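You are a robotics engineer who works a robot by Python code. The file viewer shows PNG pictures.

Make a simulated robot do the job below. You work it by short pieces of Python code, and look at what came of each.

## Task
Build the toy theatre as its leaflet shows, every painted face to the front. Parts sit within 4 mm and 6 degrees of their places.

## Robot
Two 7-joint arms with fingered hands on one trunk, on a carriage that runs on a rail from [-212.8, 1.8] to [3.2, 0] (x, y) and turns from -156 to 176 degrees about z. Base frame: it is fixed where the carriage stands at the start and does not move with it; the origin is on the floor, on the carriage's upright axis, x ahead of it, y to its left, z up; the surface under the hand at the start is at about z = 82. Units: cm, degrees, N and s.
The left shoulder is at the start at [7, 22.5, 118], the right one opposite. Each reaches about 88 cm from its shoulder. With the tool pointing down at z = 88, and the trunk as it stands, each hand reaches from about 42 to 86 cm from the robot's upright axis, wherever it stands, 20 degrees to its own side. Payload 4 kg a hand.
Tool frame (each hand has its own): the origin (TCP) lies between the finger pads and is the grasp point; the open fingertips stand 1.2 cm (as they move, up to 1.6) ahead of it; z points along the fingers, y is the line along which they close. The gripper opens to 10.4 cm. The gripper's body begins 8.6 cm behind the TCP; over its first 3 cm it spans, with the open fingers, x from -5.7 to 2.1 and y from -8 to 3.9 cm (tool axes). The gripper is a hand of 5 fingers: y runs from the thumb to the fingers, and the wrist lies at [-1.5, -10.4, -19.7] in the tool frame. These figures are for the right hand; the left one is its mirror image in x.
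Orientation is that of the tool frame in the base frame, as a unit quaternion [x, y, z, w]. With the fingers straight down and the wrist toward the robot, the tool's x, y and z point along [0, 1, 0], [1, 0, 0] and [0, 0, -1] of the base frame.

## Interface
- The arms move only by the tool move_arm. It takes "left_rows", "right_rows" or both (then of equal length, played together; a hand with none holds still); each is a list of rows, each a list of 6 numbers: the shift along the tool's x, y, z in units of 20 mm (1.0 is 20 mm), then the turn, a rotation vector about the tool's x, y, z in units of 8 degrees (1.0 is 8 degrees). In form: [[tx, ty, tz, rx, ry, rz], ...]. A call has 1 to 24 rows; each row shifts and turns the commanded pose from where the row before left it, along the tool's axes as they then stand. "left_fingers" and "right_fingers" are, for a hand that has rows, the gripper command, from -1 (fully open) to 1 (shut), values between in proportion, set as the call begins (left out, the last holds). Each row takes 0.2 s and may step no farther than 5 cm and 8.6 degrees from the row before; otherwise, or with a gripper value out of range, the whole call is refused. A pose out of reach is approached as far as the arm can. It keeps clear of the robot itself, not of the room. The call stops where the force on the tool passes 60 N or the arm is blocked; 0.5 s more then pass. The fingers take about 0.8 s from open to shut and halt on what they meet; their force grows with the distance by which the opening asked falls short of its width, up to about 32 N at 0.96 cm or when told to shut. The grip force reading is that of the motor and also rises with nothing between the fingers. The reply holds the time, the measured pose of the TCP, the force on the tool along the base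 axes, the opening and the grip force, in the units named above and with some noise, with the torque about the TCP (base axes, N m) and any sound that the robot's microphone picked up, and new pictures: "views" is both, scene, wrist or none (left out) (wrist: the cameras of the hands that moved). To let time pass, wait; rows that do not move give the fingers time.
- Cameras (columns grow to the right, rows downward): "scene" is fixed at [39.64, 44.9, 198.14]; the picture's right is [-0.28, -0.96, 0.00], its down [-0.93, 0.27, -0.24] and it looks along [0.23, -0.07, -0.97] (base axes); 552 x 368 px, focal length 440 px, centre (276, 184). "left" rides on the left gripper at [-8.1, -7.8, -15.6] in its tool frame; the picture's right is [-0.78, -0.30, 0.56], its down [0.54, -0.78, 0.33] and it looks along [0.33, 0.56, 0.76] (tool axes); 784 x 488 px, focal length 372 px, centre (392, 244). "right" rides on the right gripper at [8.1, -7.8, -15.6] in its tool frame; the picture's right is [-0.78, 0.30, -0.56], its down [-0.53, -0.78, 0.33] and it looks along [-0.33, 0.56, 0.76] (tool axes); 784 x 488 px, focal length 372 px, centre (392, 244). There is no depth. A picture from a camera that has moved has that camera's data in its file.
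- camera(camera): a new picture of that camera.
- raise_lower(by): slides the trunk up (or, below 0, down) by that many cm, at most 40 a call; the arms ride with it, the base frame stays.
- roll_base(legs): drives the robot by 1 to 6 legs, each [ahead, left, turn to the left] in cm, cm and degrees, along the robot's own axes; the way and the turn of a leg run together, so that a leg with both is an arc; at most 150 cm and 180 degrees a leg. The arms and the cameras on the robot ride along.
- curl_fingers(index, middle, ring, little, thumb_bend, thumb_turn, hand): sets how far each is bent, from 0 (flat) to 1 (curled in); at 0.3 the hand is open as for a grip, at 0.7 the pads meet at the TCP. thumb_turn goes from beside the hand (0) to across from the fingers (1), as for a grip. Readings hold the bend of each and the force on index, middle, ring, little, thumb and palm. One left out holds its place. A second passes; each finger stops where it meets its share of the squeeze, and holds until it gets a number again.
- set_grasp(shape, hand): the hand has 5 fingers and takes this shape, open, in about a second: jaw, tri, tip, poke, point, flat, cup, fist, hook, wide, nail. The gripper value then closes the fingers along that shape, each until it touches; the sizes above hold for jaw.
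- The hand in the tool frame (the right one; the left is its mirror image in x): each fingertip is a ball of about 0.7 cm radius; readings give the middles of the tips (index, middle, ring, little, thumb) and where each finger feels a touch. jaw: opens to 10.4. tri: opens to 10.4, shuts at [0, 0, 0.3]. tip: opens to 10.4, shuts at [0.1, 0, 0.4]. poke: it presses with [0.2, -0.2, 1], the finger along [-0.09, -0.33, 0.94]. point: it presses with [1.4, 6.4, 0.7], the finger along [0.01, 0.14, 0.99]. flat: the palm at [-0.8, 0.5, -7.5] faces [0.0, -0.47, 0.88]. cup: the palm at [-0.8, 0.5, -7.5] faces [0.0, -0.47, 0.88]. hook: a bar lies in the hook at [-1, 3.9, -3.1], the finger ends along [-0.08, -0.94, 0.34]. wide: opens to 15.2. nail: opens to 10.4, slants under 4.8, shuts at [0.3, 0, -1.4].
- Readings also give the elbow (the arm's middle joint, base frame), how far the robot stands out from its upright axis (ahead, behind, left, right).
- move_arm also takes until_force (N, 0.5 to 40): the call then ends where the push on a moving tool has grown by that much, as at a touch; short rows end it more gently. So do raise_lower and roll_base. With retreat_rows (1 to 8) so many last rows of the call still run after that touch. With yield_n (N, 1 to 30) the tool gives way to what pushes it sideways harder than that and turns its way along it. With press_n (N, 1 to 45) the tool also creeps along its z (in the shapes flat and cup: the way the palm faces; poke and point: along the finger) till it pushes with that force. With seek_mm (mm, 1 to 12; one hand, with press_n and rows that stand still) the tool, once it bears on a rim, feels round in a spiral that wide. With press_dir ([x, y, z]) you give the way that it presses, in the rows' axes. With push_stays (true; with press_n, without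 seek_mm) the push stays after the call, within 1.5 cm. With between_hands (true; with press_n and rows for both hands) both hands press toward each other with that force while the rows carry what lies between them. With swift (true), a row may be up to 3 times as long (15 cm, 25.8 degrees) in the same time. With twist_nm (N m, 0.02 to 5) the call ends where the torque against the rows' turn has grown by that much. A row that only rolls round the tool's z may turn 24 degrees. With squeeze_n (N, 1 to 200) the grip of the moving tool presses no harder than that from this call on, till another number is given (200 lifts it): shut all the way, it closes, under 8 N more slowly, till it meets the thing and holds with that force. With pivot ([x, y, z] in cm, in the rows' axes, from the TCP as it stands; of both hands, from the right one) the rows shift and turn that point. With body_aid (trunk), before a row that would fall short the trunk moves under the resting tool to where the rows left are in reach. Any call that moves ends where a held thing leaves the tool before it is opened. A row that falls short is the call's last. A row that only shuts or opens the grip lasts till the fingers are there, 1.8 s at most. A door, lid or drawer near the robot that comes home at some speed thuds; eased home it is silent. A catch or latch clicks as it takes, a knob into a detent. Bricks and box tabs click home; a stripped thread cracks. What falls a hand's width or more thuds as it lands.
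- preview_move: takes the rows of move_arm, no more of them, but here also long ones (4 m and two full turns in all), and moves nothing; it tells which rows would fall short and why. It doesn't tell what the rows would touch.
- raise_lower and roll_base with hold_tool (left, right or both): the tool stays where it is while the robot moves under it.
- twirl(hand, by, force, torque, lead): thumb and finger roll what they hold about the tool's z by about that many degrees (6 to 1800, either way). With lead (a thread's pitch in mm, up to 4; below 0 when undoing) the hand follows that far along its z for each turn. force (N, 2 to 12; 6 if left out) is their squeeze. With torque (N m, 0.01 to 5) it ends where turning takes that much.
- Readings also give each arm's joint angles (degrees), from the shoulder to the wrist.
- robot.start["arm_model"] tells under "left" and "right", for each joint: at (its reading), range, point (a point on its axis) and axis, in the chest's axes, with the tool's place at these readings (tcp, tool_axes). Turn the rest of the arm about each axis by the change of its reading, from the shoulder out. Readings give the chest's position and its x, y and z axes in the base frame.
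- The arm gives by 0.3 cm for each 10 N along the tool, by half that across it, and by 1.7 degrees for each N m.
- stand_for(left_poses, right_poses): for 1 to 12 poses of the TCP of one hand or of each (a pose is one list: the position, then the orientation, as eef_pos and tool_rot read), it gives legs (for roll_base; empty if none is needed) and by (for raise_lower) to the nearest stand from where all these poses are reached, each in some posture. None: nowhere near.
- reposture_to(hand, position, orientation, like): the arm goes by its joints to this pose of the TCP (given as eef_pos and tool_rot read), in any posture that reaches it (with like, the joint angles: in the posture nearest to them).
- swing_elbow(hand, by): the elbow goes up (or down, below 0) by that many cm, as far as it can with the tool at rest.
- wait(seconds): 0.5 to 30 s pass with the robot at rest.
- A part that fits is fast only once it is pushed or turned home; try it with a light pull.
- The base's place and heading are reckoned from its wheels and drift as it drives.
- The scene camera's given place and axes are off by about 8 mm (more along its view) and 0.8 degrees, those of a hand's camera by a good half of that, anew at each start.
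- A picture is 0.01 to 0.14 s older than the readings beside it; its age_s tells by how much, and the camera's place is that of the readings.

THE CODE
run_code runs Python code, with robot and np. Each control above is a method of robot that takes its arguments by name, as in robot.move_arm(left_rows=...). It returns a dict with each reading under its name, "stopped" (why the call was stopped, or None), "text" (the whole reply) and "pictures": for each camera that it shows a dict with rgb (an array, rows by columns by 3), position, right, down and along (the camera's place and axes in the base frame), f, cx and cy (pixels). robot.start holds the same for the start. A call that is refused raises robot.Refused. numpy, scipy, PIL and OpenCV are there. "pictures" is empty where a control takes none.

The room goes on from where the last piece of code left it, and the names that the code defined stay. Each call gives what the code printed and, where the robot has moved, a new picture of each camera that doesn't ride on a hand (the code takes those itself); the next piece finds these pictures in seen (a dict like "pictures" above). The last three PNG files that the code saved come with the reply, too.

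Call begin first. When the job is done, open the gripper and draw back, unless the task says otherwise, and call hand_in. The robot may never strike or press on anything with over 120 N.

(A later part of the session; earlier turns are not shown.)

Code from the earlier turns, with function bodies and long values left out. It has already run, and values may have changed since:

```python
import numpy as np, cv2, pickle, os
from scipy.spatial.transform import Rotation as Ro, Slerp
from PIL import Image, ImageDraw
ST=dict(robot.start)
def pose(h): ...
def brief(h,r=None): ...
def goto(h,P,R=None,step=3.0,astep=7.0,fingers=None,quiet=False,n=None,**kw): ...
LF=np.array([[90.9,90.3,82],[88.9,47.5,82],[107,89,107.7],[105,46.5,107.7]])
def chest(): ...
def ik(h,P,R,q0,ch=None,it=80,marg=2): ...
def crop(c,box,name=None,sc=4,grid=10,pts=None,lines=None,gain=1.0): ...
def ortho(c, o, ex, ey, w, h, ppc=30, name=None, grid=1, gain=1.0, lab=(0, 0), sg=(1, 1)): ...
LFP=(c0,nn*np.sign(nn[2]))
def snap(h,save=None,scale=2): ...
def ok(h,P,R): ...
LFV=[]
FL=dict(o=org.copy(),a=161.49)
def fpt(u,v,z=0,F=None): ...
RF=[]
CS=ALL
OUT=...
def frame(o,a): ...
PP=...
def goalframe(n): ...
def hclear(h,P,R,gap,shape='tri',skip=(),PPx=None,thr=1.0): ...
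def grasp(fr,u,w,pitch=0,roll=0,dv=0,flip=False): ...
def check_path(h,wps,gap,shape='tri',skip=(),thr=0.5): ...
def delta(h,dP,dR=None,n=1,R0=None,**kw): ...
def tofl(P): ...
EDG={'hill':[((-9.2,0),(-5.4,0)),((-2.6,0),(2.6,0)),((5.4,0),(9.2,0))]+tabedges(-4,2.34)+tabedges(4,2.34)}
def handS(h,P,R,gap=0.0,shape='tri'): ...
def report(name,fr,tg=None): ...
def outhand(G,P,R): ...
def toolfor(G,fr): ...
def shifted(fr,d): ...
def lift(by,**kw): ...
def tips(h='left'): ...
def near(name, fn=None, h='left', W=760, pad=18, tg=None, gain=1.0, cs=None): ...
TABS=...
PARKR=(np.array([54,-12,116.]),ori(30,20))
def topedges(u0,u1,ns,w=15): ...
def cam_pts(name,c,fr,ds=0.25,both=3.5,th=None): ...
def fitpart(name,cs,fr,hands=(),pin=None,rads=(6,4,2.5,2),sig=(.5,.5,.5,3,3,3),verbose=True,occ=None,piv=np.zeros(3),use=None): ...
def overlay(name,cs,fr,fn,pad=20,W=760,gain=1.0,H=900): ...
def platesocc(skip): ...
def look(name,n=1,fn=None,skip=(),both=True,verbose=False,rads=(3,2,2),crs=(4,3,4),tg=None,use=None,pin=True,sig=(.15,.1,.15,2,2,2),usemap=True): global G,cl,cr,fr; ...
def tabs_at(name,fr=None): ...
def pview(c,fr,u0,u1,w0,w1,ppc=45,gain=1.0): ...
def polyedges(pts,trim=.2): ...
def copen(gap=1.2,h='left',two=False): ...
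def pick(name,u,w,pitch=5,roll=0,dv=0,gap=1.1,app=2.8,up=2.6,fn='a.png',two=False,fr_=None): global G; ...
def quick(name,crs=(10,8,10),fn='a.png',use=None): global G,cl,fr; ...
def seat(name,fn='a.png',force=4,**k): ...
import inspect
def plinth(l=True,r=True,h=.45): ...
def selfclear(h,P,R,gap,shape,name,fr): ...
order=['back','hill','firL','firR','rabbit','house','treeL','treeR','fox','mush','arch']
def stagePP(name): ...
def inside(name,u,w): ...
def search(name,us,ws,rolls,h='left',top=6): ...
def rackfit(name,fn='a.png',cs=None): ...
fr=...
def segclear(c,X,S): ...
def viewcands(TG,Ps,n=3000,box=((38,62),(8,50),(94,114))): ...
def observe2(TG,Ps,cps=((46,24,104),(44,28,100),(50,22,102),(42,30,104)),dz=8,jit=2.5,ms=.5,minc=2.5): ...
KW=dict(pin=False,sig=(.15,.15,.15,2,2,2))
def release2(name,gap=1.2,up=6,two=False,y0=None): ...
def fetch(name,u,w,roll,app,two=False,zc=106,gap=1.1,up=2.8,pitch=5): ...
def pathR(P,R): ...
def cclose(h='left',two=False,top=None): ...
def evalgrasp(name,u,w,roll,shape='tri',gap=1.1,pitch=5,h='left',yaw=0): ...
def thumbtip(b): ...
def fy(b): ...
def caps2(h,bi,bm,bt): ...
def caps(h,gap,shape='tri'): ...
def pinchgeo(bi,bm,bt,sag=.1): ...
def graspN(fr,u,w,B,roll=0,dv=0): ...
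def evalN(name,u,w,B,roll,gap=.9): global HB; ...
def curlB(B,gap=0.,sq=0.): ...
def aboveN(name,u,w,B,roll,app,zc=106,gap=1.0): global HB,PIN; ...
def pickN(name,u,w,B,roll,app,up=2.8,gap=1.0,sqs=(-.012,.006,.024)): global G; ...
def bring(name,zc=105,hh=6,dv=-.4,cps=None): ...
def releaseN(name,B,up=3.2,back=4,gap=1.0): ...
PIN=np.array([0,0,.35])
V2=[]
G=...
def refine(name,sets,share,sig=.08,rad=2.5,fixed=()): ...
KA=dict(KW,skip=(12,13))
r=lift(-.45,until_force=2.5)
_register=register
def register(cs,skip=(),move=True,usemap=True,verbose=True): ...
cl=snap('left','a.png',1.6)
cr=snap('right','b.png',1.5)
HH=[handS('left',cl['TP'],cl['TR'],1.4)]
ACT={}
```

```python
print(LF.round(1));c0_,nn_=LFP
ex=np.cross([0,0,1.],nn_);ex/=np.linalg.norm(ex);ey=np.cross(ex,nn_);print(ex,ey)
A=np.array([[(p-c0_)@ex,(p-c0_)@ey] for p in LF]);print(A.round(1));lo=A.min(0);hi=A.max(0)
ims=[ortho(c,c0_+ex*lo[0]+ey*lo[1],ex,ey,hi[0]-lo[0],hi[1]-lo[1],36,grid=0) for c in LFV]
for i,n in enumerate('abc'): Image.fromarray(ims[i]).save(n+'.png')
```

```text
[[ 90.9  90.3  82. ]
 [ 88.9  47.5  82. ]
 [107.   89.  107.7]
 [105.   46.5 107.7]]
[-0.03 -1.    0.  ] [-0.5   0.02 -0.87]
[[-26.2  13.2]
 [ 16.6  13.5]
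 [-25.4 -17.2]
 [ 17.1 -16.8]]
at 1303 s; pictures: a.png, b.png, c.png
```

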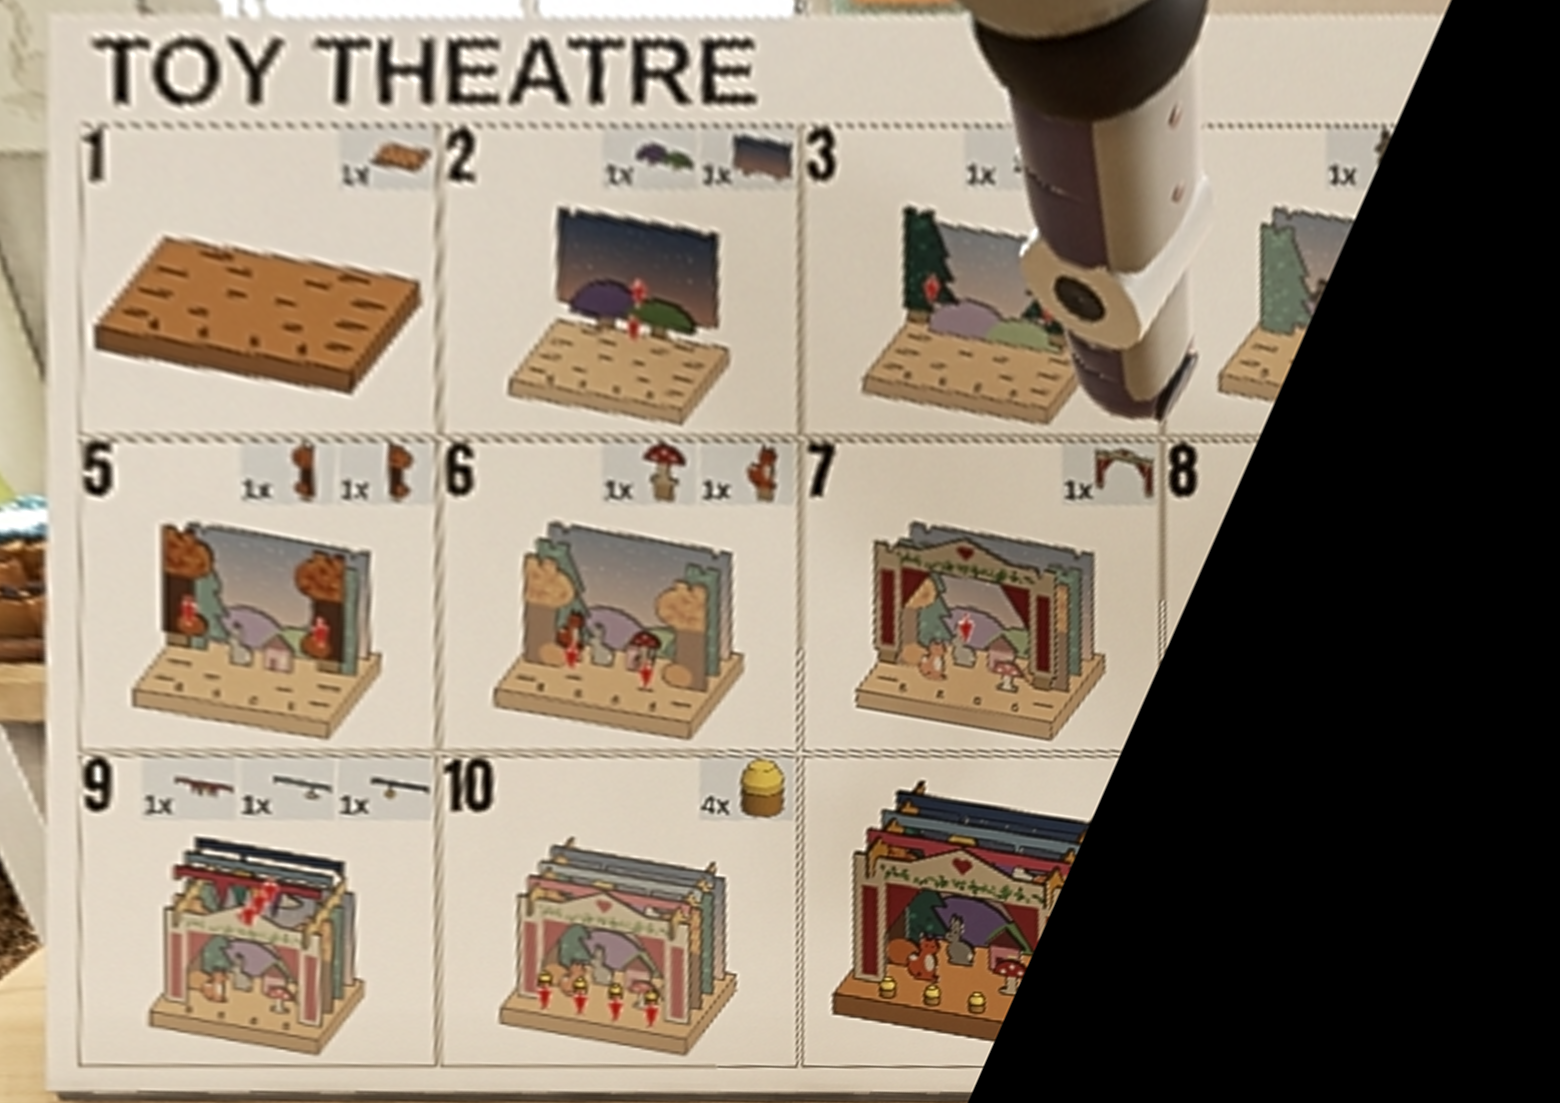

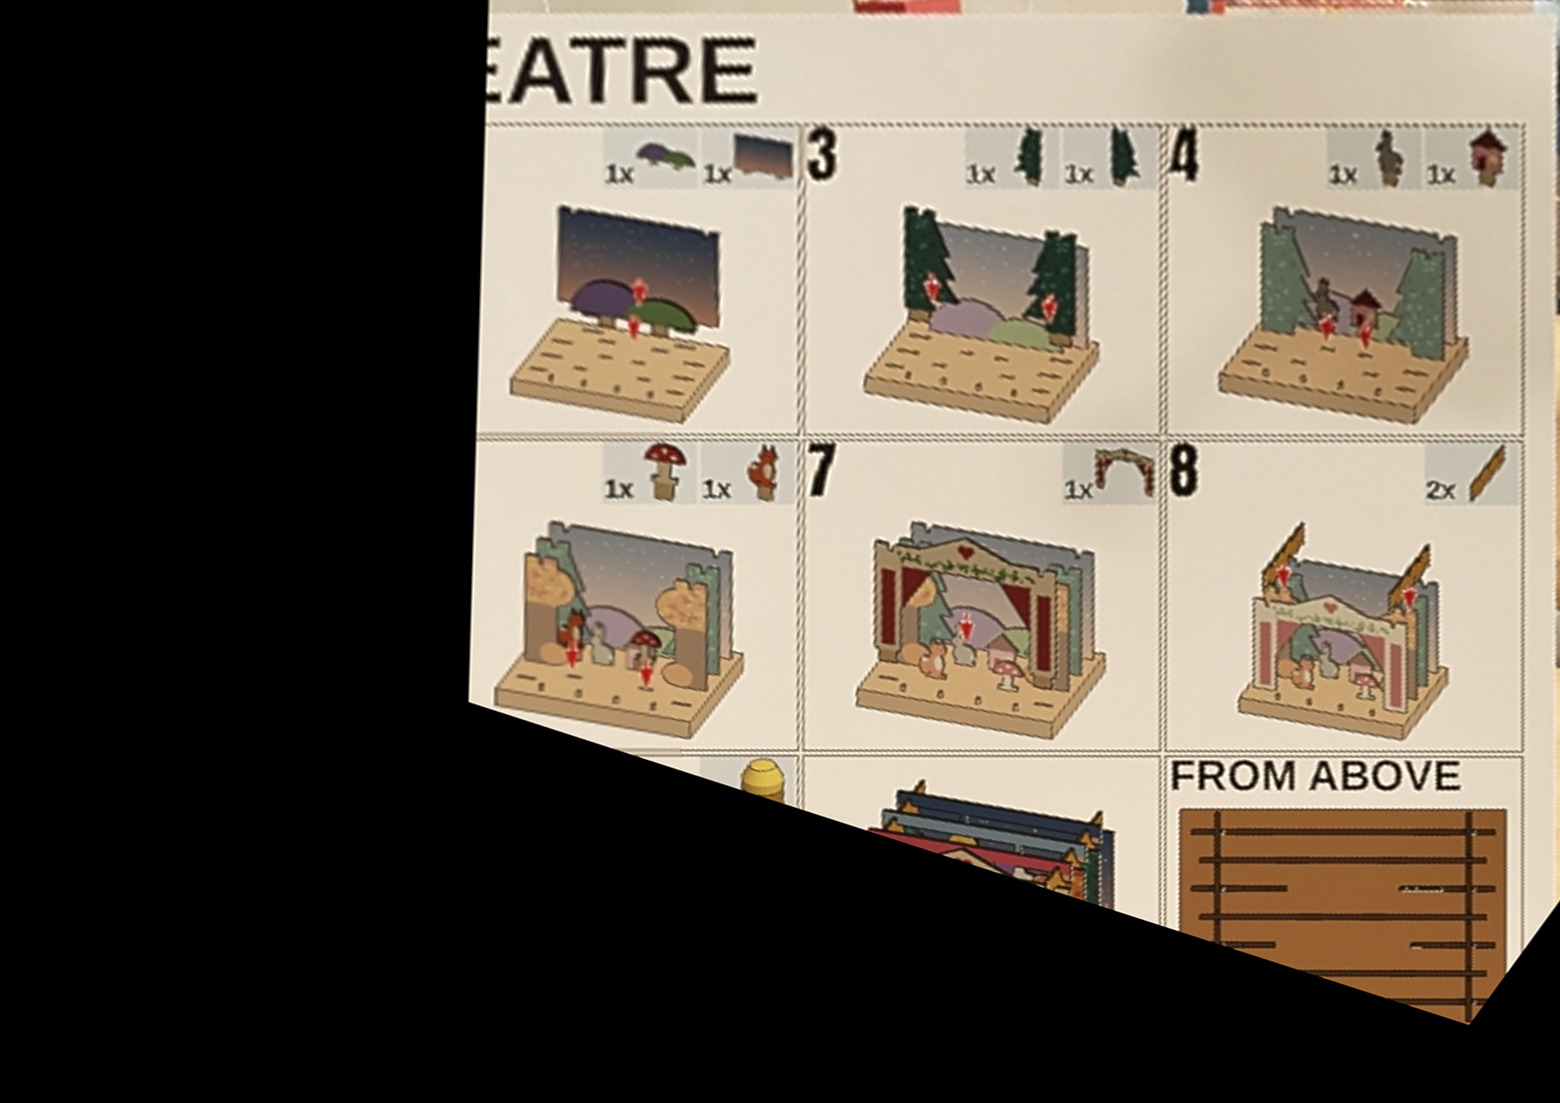

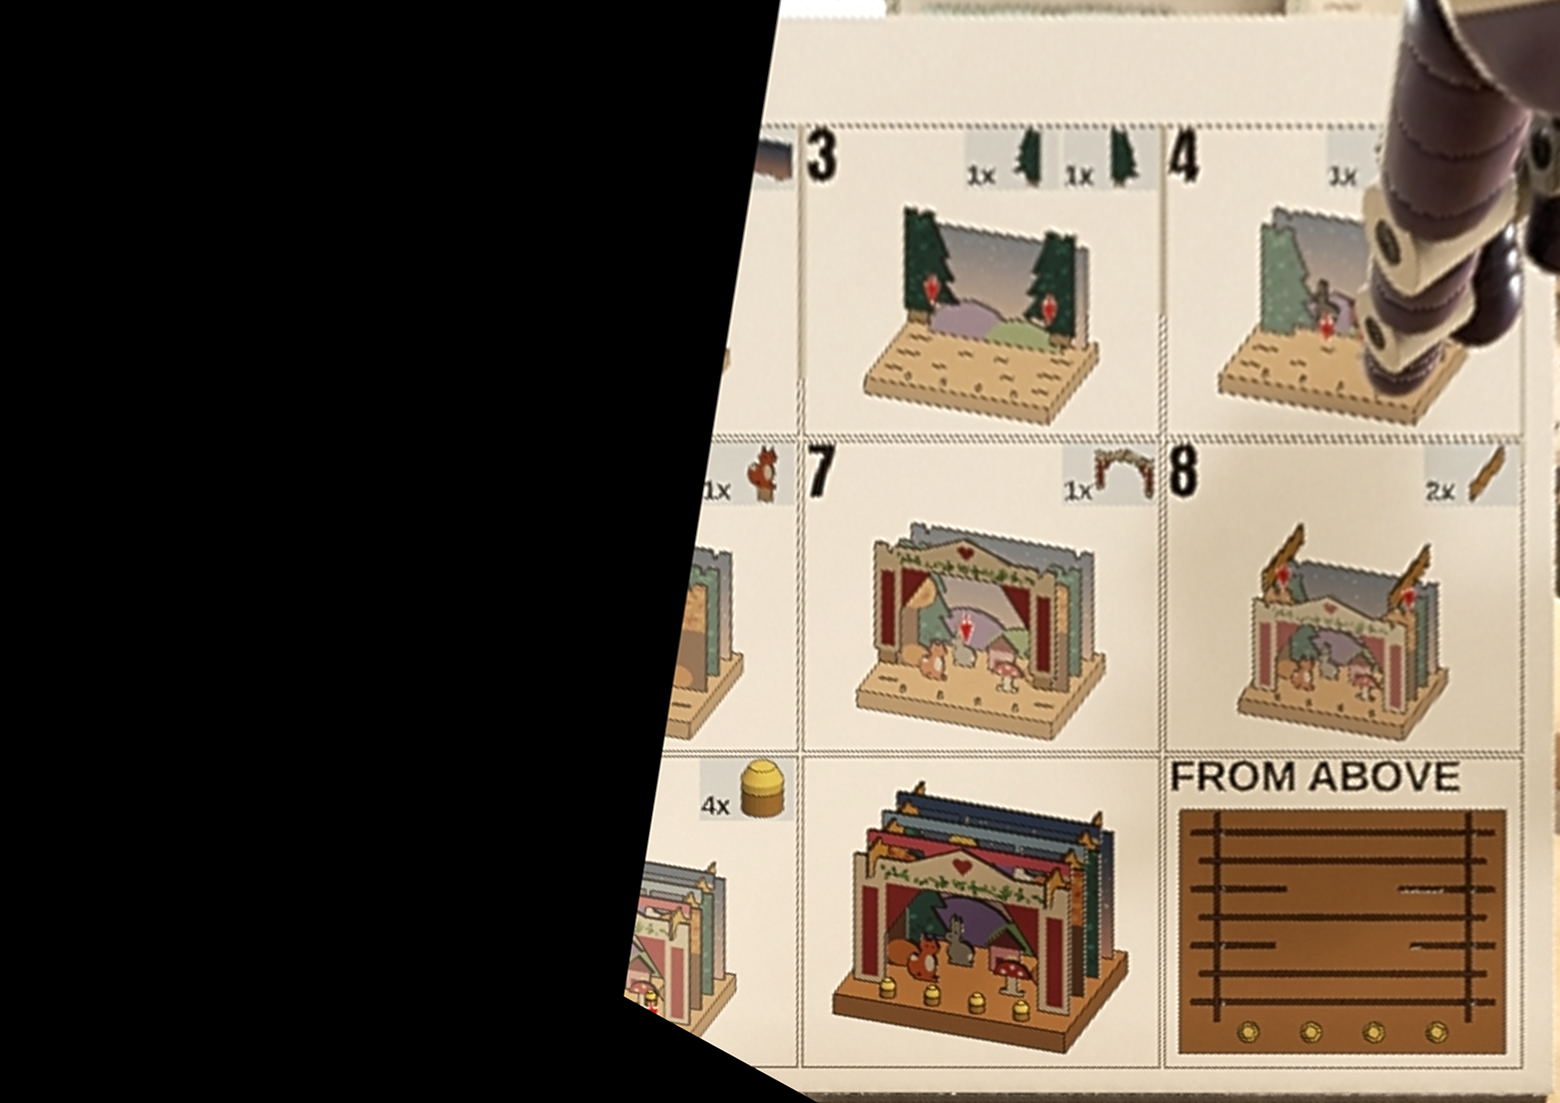

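```python
def notchE(uc,top,d=1.0,hw=.22,cw=.52,cd=.45):
    return polyedges([(uc+cw,top),(uc+hw,top-cd),(uc+hw,top-d),(uc-hw,top-d),(uc-hw,top-cd),(uc-cw,top)],.08)
RT=2.2
ER=topedges(-8.25,8.25,[-4.5,0,4.5],RT)+[((8.25,.2),(8.25,RT-.15)),((-8.25,RT-.15),(-8.25,.2))]+sum([notchE(u,RT) for u in(-4.5,0,4.5)],[])
for n in('rail1','rail2'):
    EDG[n]=ER+[((-8,0),(8,0),'p')];OUT[n]=np.array([[-8.25,0],[8.25,0],[8.25,RT],[-8.25,RT]]);TABS[n]=[0]
    f=fitpart(n,[V2[1],RF[0],RF[3]],shifted(PP[n],[-.1,0,0]),sig=(.2,.2,.05,1,.3,.3),rads=(3,2,2),occ=platesocc([n]),verbose=False);print(n,f[0],Ro.from_matrix(PP[n][1].T@f[1]).as_rotvec(degrees=True));PP[n]=(np.r_[f[0][:2],84.2],PP[n][1])
overlay('rail2',[V2[1]],f,'a.png',H=1000)
goto('right',pose('right')[0]+[-4,-10,8],quiet=True);goto('right',*PARKR,quiet=True);print(chest()[0])
goto('left',pose('left')[0]+[-3,-2,6],quiet=True);lift(134.7-chest()[0][2]);print(pose('left')[0])
Pg,Rg=grasp(PP['rail1'],1.0,1.38,5,-25);P0,R0=pose('left')
W=[(P0,R0),(np.r_[Pg[:2],P0[2]],Rg),(Pg+[0,0,6],Rg)];print(check_path('left',W+[(Pg,Rg)],1.1,thr=1.5))
for P,R in W[1:]:
    if ok('left',P,R):goto('left',P,R,step=2,astep=5)
copen(1.1);f=rackfit('rail1','b.png');print(ST['left_joint angles']);S=handS('left',Pg,Rg,1.1);print((S[:,2]-S[:,3]).min())
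```

```text
rail1 [60.14 25.28 84.2 ] [-2.25  0.06  0.03]
rail2 [56.56 25.3  84.18] [-2.24  0.07  0.07]
[  3.     0.02 138.7 ]
[ 56.01  50.95 107.74]
{'rail1': (0.39, [0.0, -1.3, 0.3], [60.1, 24.4, 86.6]), 'rail2': (0.52, [-0.2, -2.2, -1.6], [60.1, 24.4, 85.9])}
left at [ 60.12  24.46 107.51] err [ 0.02  0.03 -0.23] aerr 0.2 F [0.4, -0.4, 1.0] gap 1.5 stop None
left at [60.14 24.45 91.89] err [ 0.04  0.02 -0.01] aerr 0.2 F [-0.1, -0.4, -0.8] gap 1.5 stop None
rail1 seen offset [ 0.07 -0.01 -0.02]
[18.1, 48.1, -35.4, 95.0, 47.3, -36.5, 37.9]
84.60233047127169
at 1316 s; pictures: scene, a.png, b.png
```

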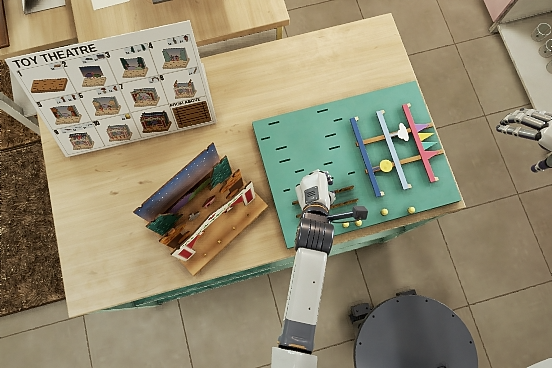

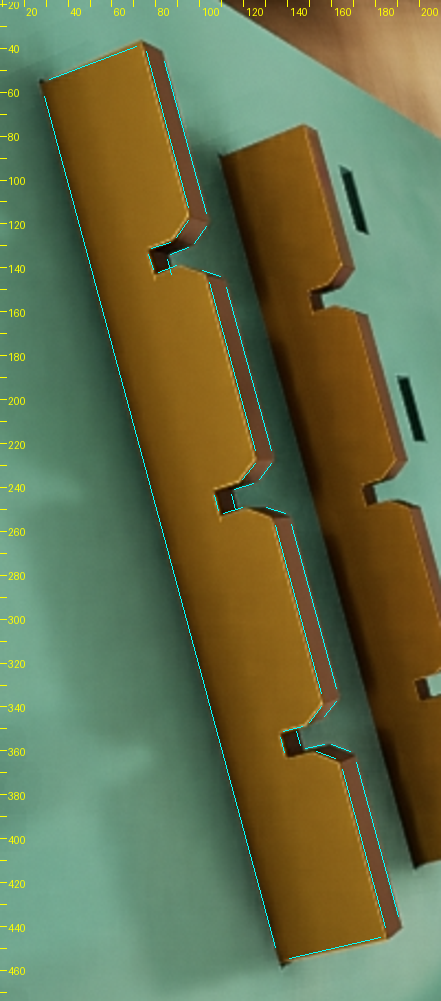

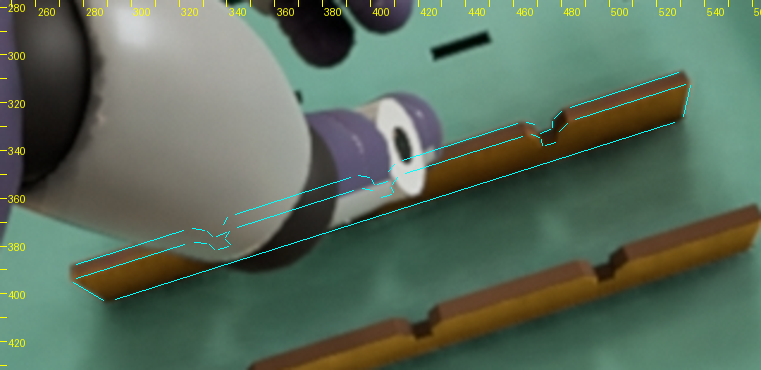

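```python
res=pick('rail1',1.0,1.36,pitch=5,roll=-25,dv=.07,app=2.4,up=3.4,fn='b.png');G0=G
cl=snap('left');Image.fromarray(pview(cl,outhand(G,cl['TP'],cl['TR']),-9,9,-3,3,ppc=80,gain=1.3)).save('a.png')
```

```text
clearance {'rail1': (0.32, [0.0, -1.3, 0.3], [60.2, 24.4, 86.9])}
settled err [-0.08 -0.02  0.  ]
left pos [60.33 24.42 86.06] F [0.4, 0.4, -0.4] M [-0.01, 0.02, 0.01] gap 1.34 ff [0.1, 0.0, 0.1, 0.0, 0.0, 0.1] stop None
[ 0.16 -0.01  0.18]
1325.9 [[-0.61, 0.5, 0.38], [1.21, 0.69, 0.37]] [0.0, -0.83, 0.24] [[-0.46, 0.03, 0.4], [1.14, 0.09, 0.27], None, None, [-0.03, -0.24, 0.32]] [8.3, 1.2, 0.1, 0.1, 9.7, 0.0] [0.7, 0.7, 1.0, 1.0, 0.69, 1.0]
left pos [60.31 24.41 86.03] F [-0.4, -0.7, 0.0] M [-0.01, 0.0, 0.02] gap 0.0 ff [8.3, 1.2, 0.1, 0.1, 9.7, 0.0] stop None
left pos [60.26 24.5  89.28] F [0.4, 0.8, 0.0] M [0.04, 0.0, -0.01] gap 0.0 ff [7.2, 2.3, 0.1, 0.0, 9.5, 0.1] stop None
1329.8 [[-0.61, 0.5, 0.38], [1.13, 0.76, 0.31]] [0.07, -0.78, 0.14] [[-0.56, 0.16, 0.26], [1.26, 0.35, 0.31], None, None, [0.01, -0.32, 0.24]] [7.2, 2.4, 0.0, 0.0, 9.5, 0.1] [0.7, 0.7, 1.0, 1.0, 0.69, 1.0]
at 1330 s; pictures: scene, b.png, a.png
```

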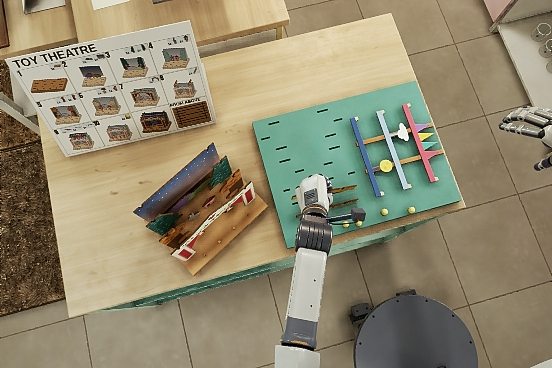

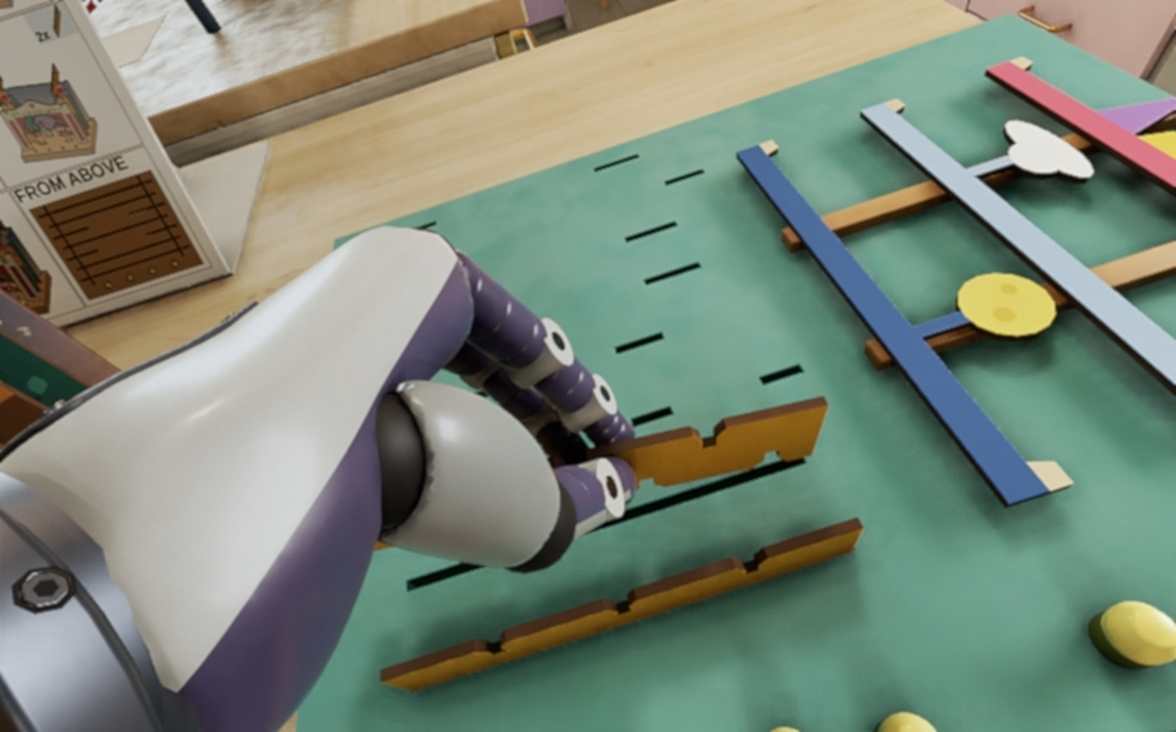

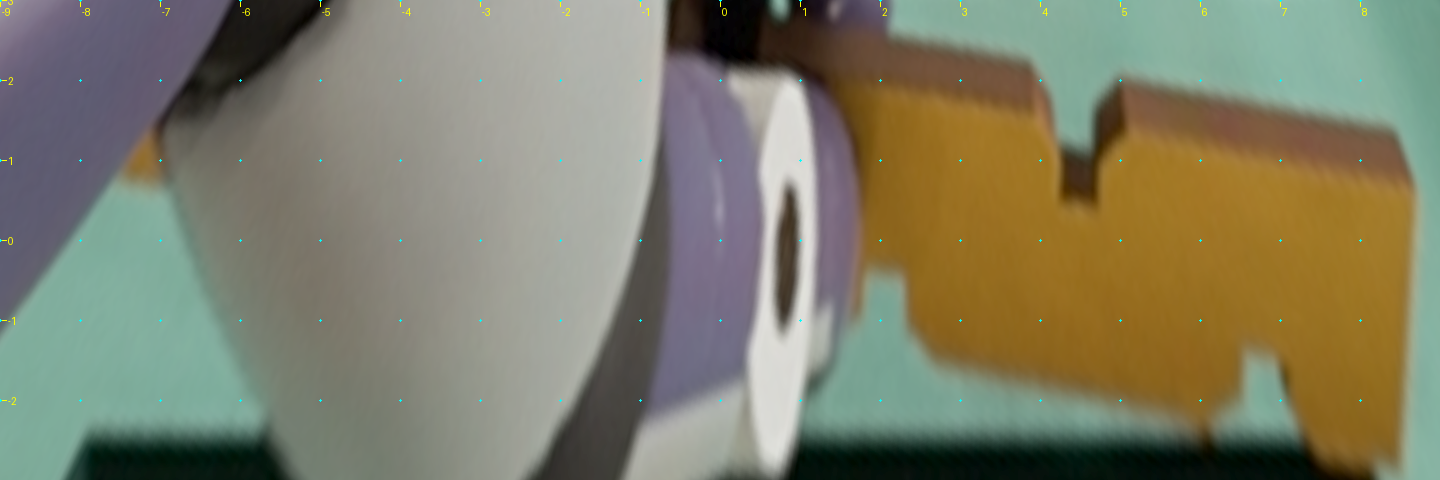

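```python
def flipE(E,w0): return [((-e[0][0],2*w0-e[0][1]),(-e[1][0],2*w0-e[1][1]),*e[2:]) for e in E]
RB=-1.0;NS=[-6.75,-2.25,2.25,6.75]
ER2=topedges(-8.25,8.25,[-4.5,0,4.5],RT)+[((8.25,RB+.15),(8.25,RT-.15)),((-8.25,RT-.15),(-8.25,RB+.15))]+sum([notchE(u,RT) for u in(-4.5,0,4.5)],[])
ER2+=flipE(topedges(-8.25,8.25,NS,-RB)+sum([notchE(u,-RB) for u in NS],[]),0)
EDG['rail1']=ER2;OUT['rail1']=np.array([[-8.25,RB],[8.25,RB],[8.25,RT],[-8.25,RT]])
G=G0;quick('rail1',crs=(8,4,14));print(fr[1].T@(cl['TP']+cl['TR']@PIN-fr[0]))
_goalframe=goalframe;GF={}
def goalframe(n):
    if n in GF: u,v,z,da=GF[n];return frame(fpt(u,v,z),FL['a']+da)
    return _goalframe(n)
GF['rail1']=(-10,0,14,90);GF['rail2']=(10,0,14,90)
P,R=toolfor(G,goalframe('rail1'));print(P,hclear('left',P,R,1.0,skip=['rail1','rail2'],thr=2),ik('left',P,R,ST['left_joint angles']))
```

```text
change [-0.56  2.97 -4.48] foot [60.22 25.56 85.8 ]
[1.09 0.09 1.41]
[ 61.28  65.79 100.11] {'firL': (0.17, [0.0, -1.2, 0.3]), 'treeL': (1.16, [1.0, 2.5, -0.6])} (array([ 36.52,  29.66,   4.17,  57.57, -26.85, -86.06, 112.66]), 0.0005771752289908641)
at 1330 s; pictures: a.png
```

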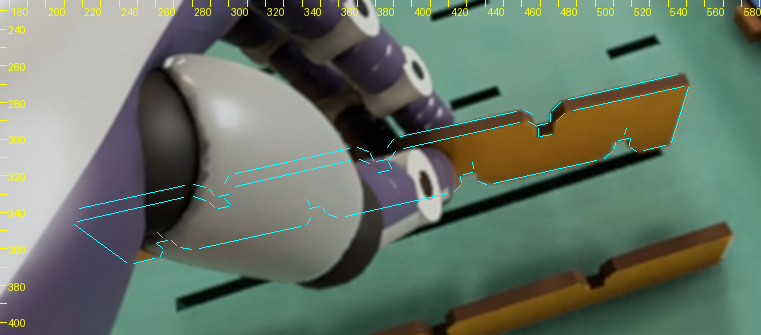

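```python
for n in('firL','firR','treeL','treeR'): EDG[n]=EDG[n]+notchE(0,15)
EDG['back']=EDG['back']+notchE(10,15)+notchE(-10,15);EDG['arch']=EDG['arch']+notchE(10,15,cw=.52)+notchE(-10,15)
def carry2(name,hh,zc=111,d=(0,0)):
    P,R=pose('left');r=delta('left',[0,0,zc-P[2]],n=12,until_force=5)
    if r['stopped']:return False
    P1,R1=toolfor(G,shifted(goalframe(name),[d[0],d[1],hh]))
    if not ok('left',np.r_[P1[:2],zc],R1):return False
    goto('left',np.r_[P1[:2],zc],R1,step=1.8,astep=4,quiet=True);goto('left',P1,R1,step=1.2);tips();return True
PR1=PP.pop('rail1');THEATRE_H=19
if carry2('rail1',7):
    print(ST['left_joint angles']);P,R=toolfor(G,goalframe('rail1'));TG=[fpt(-10,-6.75,15.2),fpt(-10,-8,17),fpt(-10,-2.25,16),fpt(-10,-7,22)]
    print(observe2(TG,[(P+[0,0,2],R),(P+[0,0,4],R)],cps=((44,24,108),(50,22,108),(42,30,106),(56,22,108)),dz=7))
snap('right','b.png',1.5);snap('left','a.png',1.5);
```

```text
left at [ 61.04  65.83 107.03] err [-0.24  0.04 -0.08] aerr 0.2 F [0.0, 0.2, -0.4] gap 0.0 stop None
1347.4 [[-0.61, 0.5, 0.38], [1.13, 0.76, 0.31]] [0.07, -0.78, 0.14] [[-0.5, 0.05, 0.23], [1.28, 0.23, 0.34], None, None, [-0.05, -0.2, 0.25]] [7.2, 2.4, 0.1, 0.0, 9.6, 0.0] [0.7, 0.7, 1.0, 1.0, 0.69, 1.0]
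[41.5, 46.1, -21.2, 65.1, -1.0, -97.2, 121.6]
views 201 60
views 114 59
views 26 14
views 34 31
0
False
at 1347 s; pictures: scene, b.png, a.png
```

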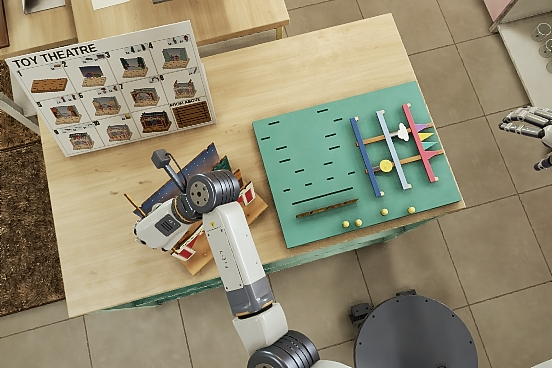

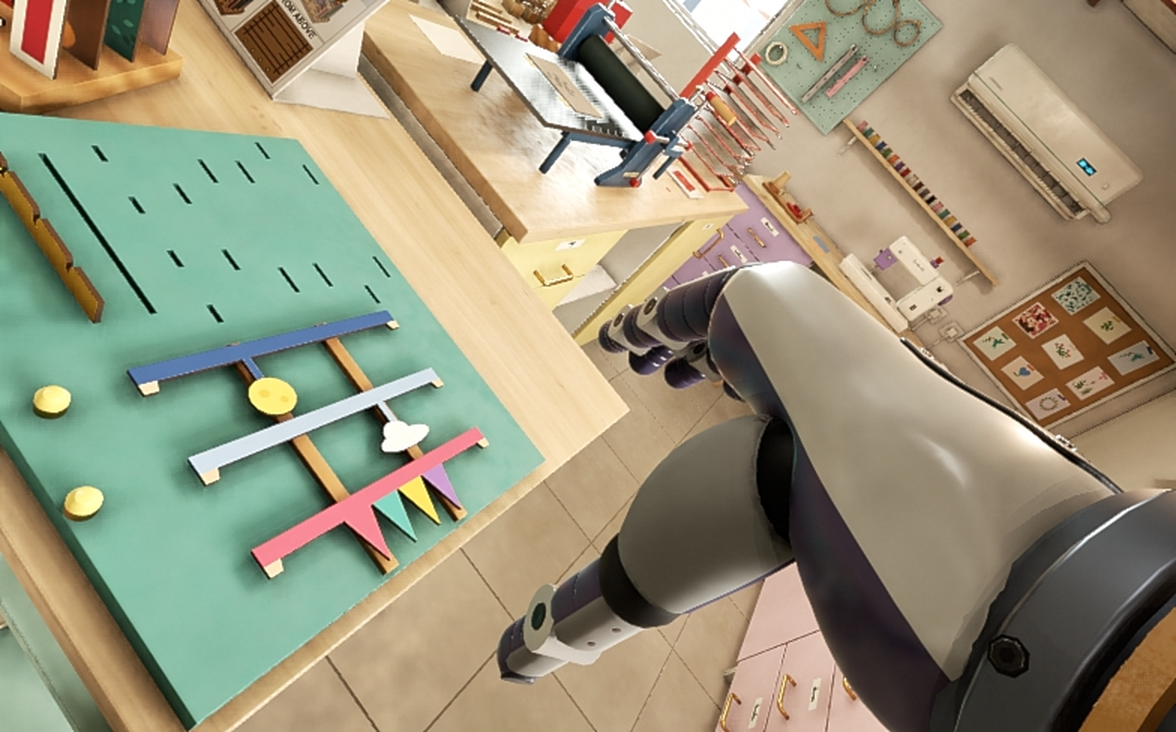

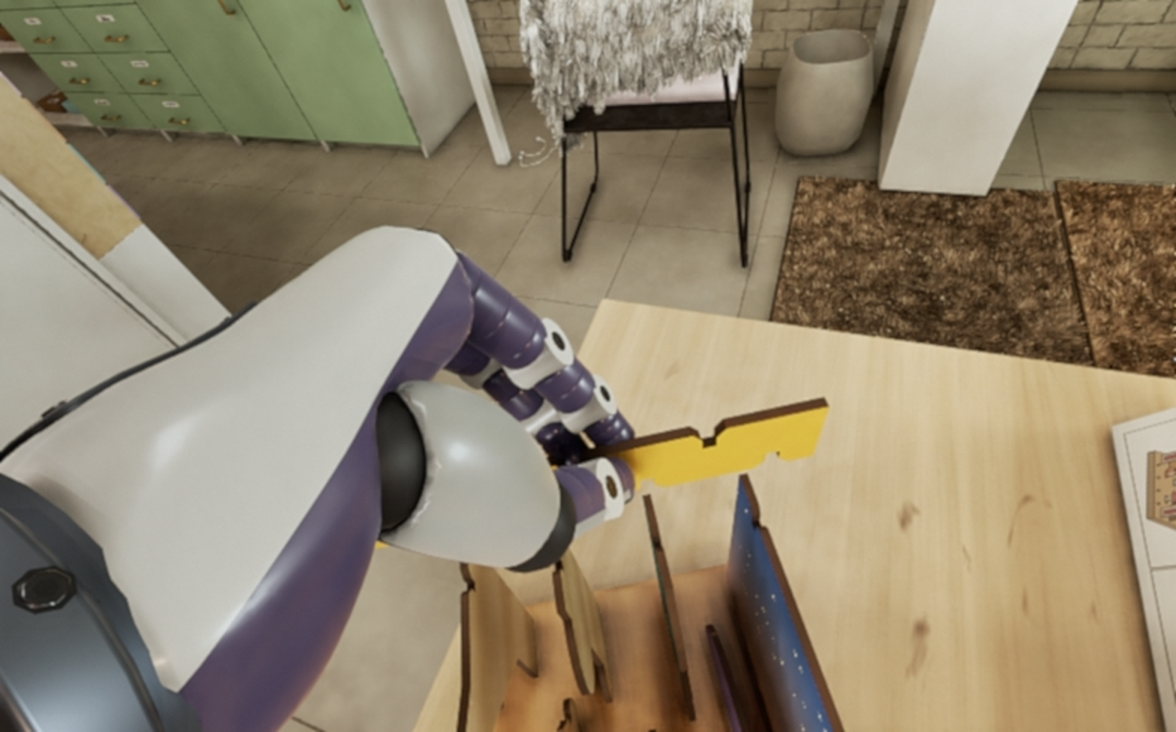

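```python
TG=[fpt(-10,-7.3,15.8),fpt(-10,-8,17),fpt(-10,-7,22),fpt(-10,-3,21)]
print(observe2(TG,[(P+[0,0,2],R),(P+[0,0,4],R)],cps=((44,26,108),(50,22,108),(42,30,106)),dz=7))
def panels(cs,names,HH,extra=()):
    for n in names:
        f=fitpart(n,cs,ACT.get(n,goalframe(n)) if 0 else goalframe(n),HH,sig=(.04,.03,.04,1.5,.15,.3),rads=(5,3,2,2),occ=platesocc([n]),use=lambda P:P[:,2]>1,verbose=False);ACT[n]=f
        print(n,'notch',[tofl(f[0]+f[1]@[u,0,14]).round(2).tolist() for u in([0] if len(TABS[n])==1 else[-10,10])])
look('rail1',crs=(4,3,4),fn='a.png',**KW);HH=[handS('left',cl['TP'],cl['TR'])];PP['rail1']=fr
panels([cl,cr],['back','firL','treeL','arch'],HH);PP.pop('rail1');snap('right','b.png',1.5)
def multi(names,c,box,fn,s=4,frs=None):
    L=[]
    for n in names:
        o,M=(frs or ACT)[n];Pn,_,Id=cam_pts(n,c,(o,M));L+=[o+Pn[Id==k][[0,-1]]@M.T for k in np.unique(Id)]
    return crop(c,box,fn,s,lines=L)
multi(['back','firL','treeL','arch'],cl,(280,290,580,488),'c.png',5);
```

```text
views 84 55
views 111 59
views 26 15
0
False
Traceback (most recent call last):
  File "code171", line 7, in <module>
    look('rail1',crs=(4,3,4),fn='a.png',**KW);HH=[handS('left',cl['TP'],cl['TR'])];PP['rail1']=fr
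    ~~~~^^^^^^^^^^^^^^^^^^^^^^^^^^^^^^^^^^^^^
  File "code76", line 45, in overlay
    ims.append(crop(c,(*lo,*hi),None,s,lines=L,gain=gain))
               ~~~~^^^^^^^^^^^^^^^^^^^^^^^^^^^^^^^^^^^^^^
  File "code11", line 21, in crop
    im=Image.fromarray(a).crop((x0,y0,x1,y1)).resize((int((x1-x0)*sc),int((y1-y0)*sc)),Image.BICUBIC)
       ~~~~~~~~~~~~~~~~~~~~~~~^^^^^^^^^^^^^^^
ValueError: Coordinate 'right' is less than 'left'
at 1348 s; pictures: scene
```

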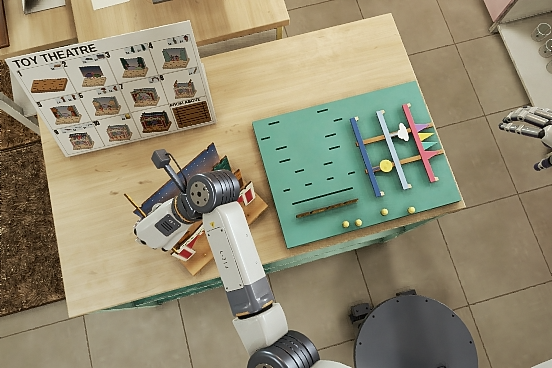

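```python
src=inspect.getsource(observe2).replace("minc=2.5):","minc=2.5,TS=None):\n    TS=TG if TS is None else TS").replace("for X in TG)","for X in TS)").replace("np.array(TG)).any()","np.array(TS)).any()");exec(src,globals())
if observe2(TG+[fpt(-10,6,22),fpt(-10,-7,10)],[(P+[0,0,2],R),(P,R)],cps=((44,26,108),(50,22,108),(42,30,106)),dz=7,TS=TG[:2]):
    look('rail1',crs=(4,3,4),fn='a.png',**KW);HH=[handS('left',cl['TP'],cl['TR'])];PP['rail1']=fr
    def panels(cs,names,HH,extra=()):
        for n in names:
            f=fitpart(n,cs,goalframe(n),HH,sig=(.04,.03,.04,1.5,.15,.3),rads=(5,3,2,2),occ=platesocc([n]),use=lambda P:P[:,2]>1,verbose=False);ACT[n]=f
            print(n,'notch',[tofl(f[0]+f[1]@[u,0,14]).round(2).tolist() for u in([0] if len(TABS[n])==1 else[-10,10])])
    panels([cl,cr],['back','firL','treeL','arch'],HH);PP.pop('rail1');snap('right','b.png',1.5)
    def multi(names,c,box,fn,s=4,frs=None):
        L=[]
        for n in names:
            o,M=(frs or ACT)[n];Pn,_,Id=cam_pts(n,c,(o,M));L+=[o+Pn[Id==k][[0,-1]]@M.T for k in np.unique(Id)]
        return crop(c,box,fn,s,lines=L)
    multi(['back','firL','treeL','arch'],cl,(280,290,580,488),'c.png',5);
```

```text
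views 100 53
views 83 60
views 29 17
130
NO [56.27 36.64 99.36] right hand would fall short: row 12 (row 12: the arm would meet the robot's body; short by 2.8 cm and 2.0 degrees; the last pose is in reach with the trunk moved by -10.0 cm; with body_aid the robot looks for a place from which the rows are in reach)
NO [55.93 35.85 99.93] right hand would fall short: row 12 (row 12: the arm would meet the robot's body; short by 2.0 cm and 1.0 degrees; the last pose is in reach with the trunk moved by -5.0 cm; with body_aid the robot looks for a place from which the rows are in reach)
right at [ 56.62  33.95 101.8 ] err [ 0.2  -0.15  0.11] aerr 0.5 F [-0.8, -0.1, -0.3] gap 10.19 stop None
observer [ 39.34  26.31 107.98] [ 14.64 -36.89  23.59] 2.8493911448534357
rail1 tab tip du,dv,h [0.08 0.26 4.9 ] tilt(u) roll(v) yaw [ 0.04 -1.54 -1.27]
back notch [[-10.01, 6.78, 13.98], [9.99, 6.81, 13.94]]
firL notch [[-10.02, 2.3, 14.0]]
treeL notch [[-10.01, -2.21, 14.0]]
arch notch [[-9.88, -6.53, 14.08], [10.12, -6.59, 13.99]]
at 1352 s; pictures: scene, a.png, b.png, c.png
```

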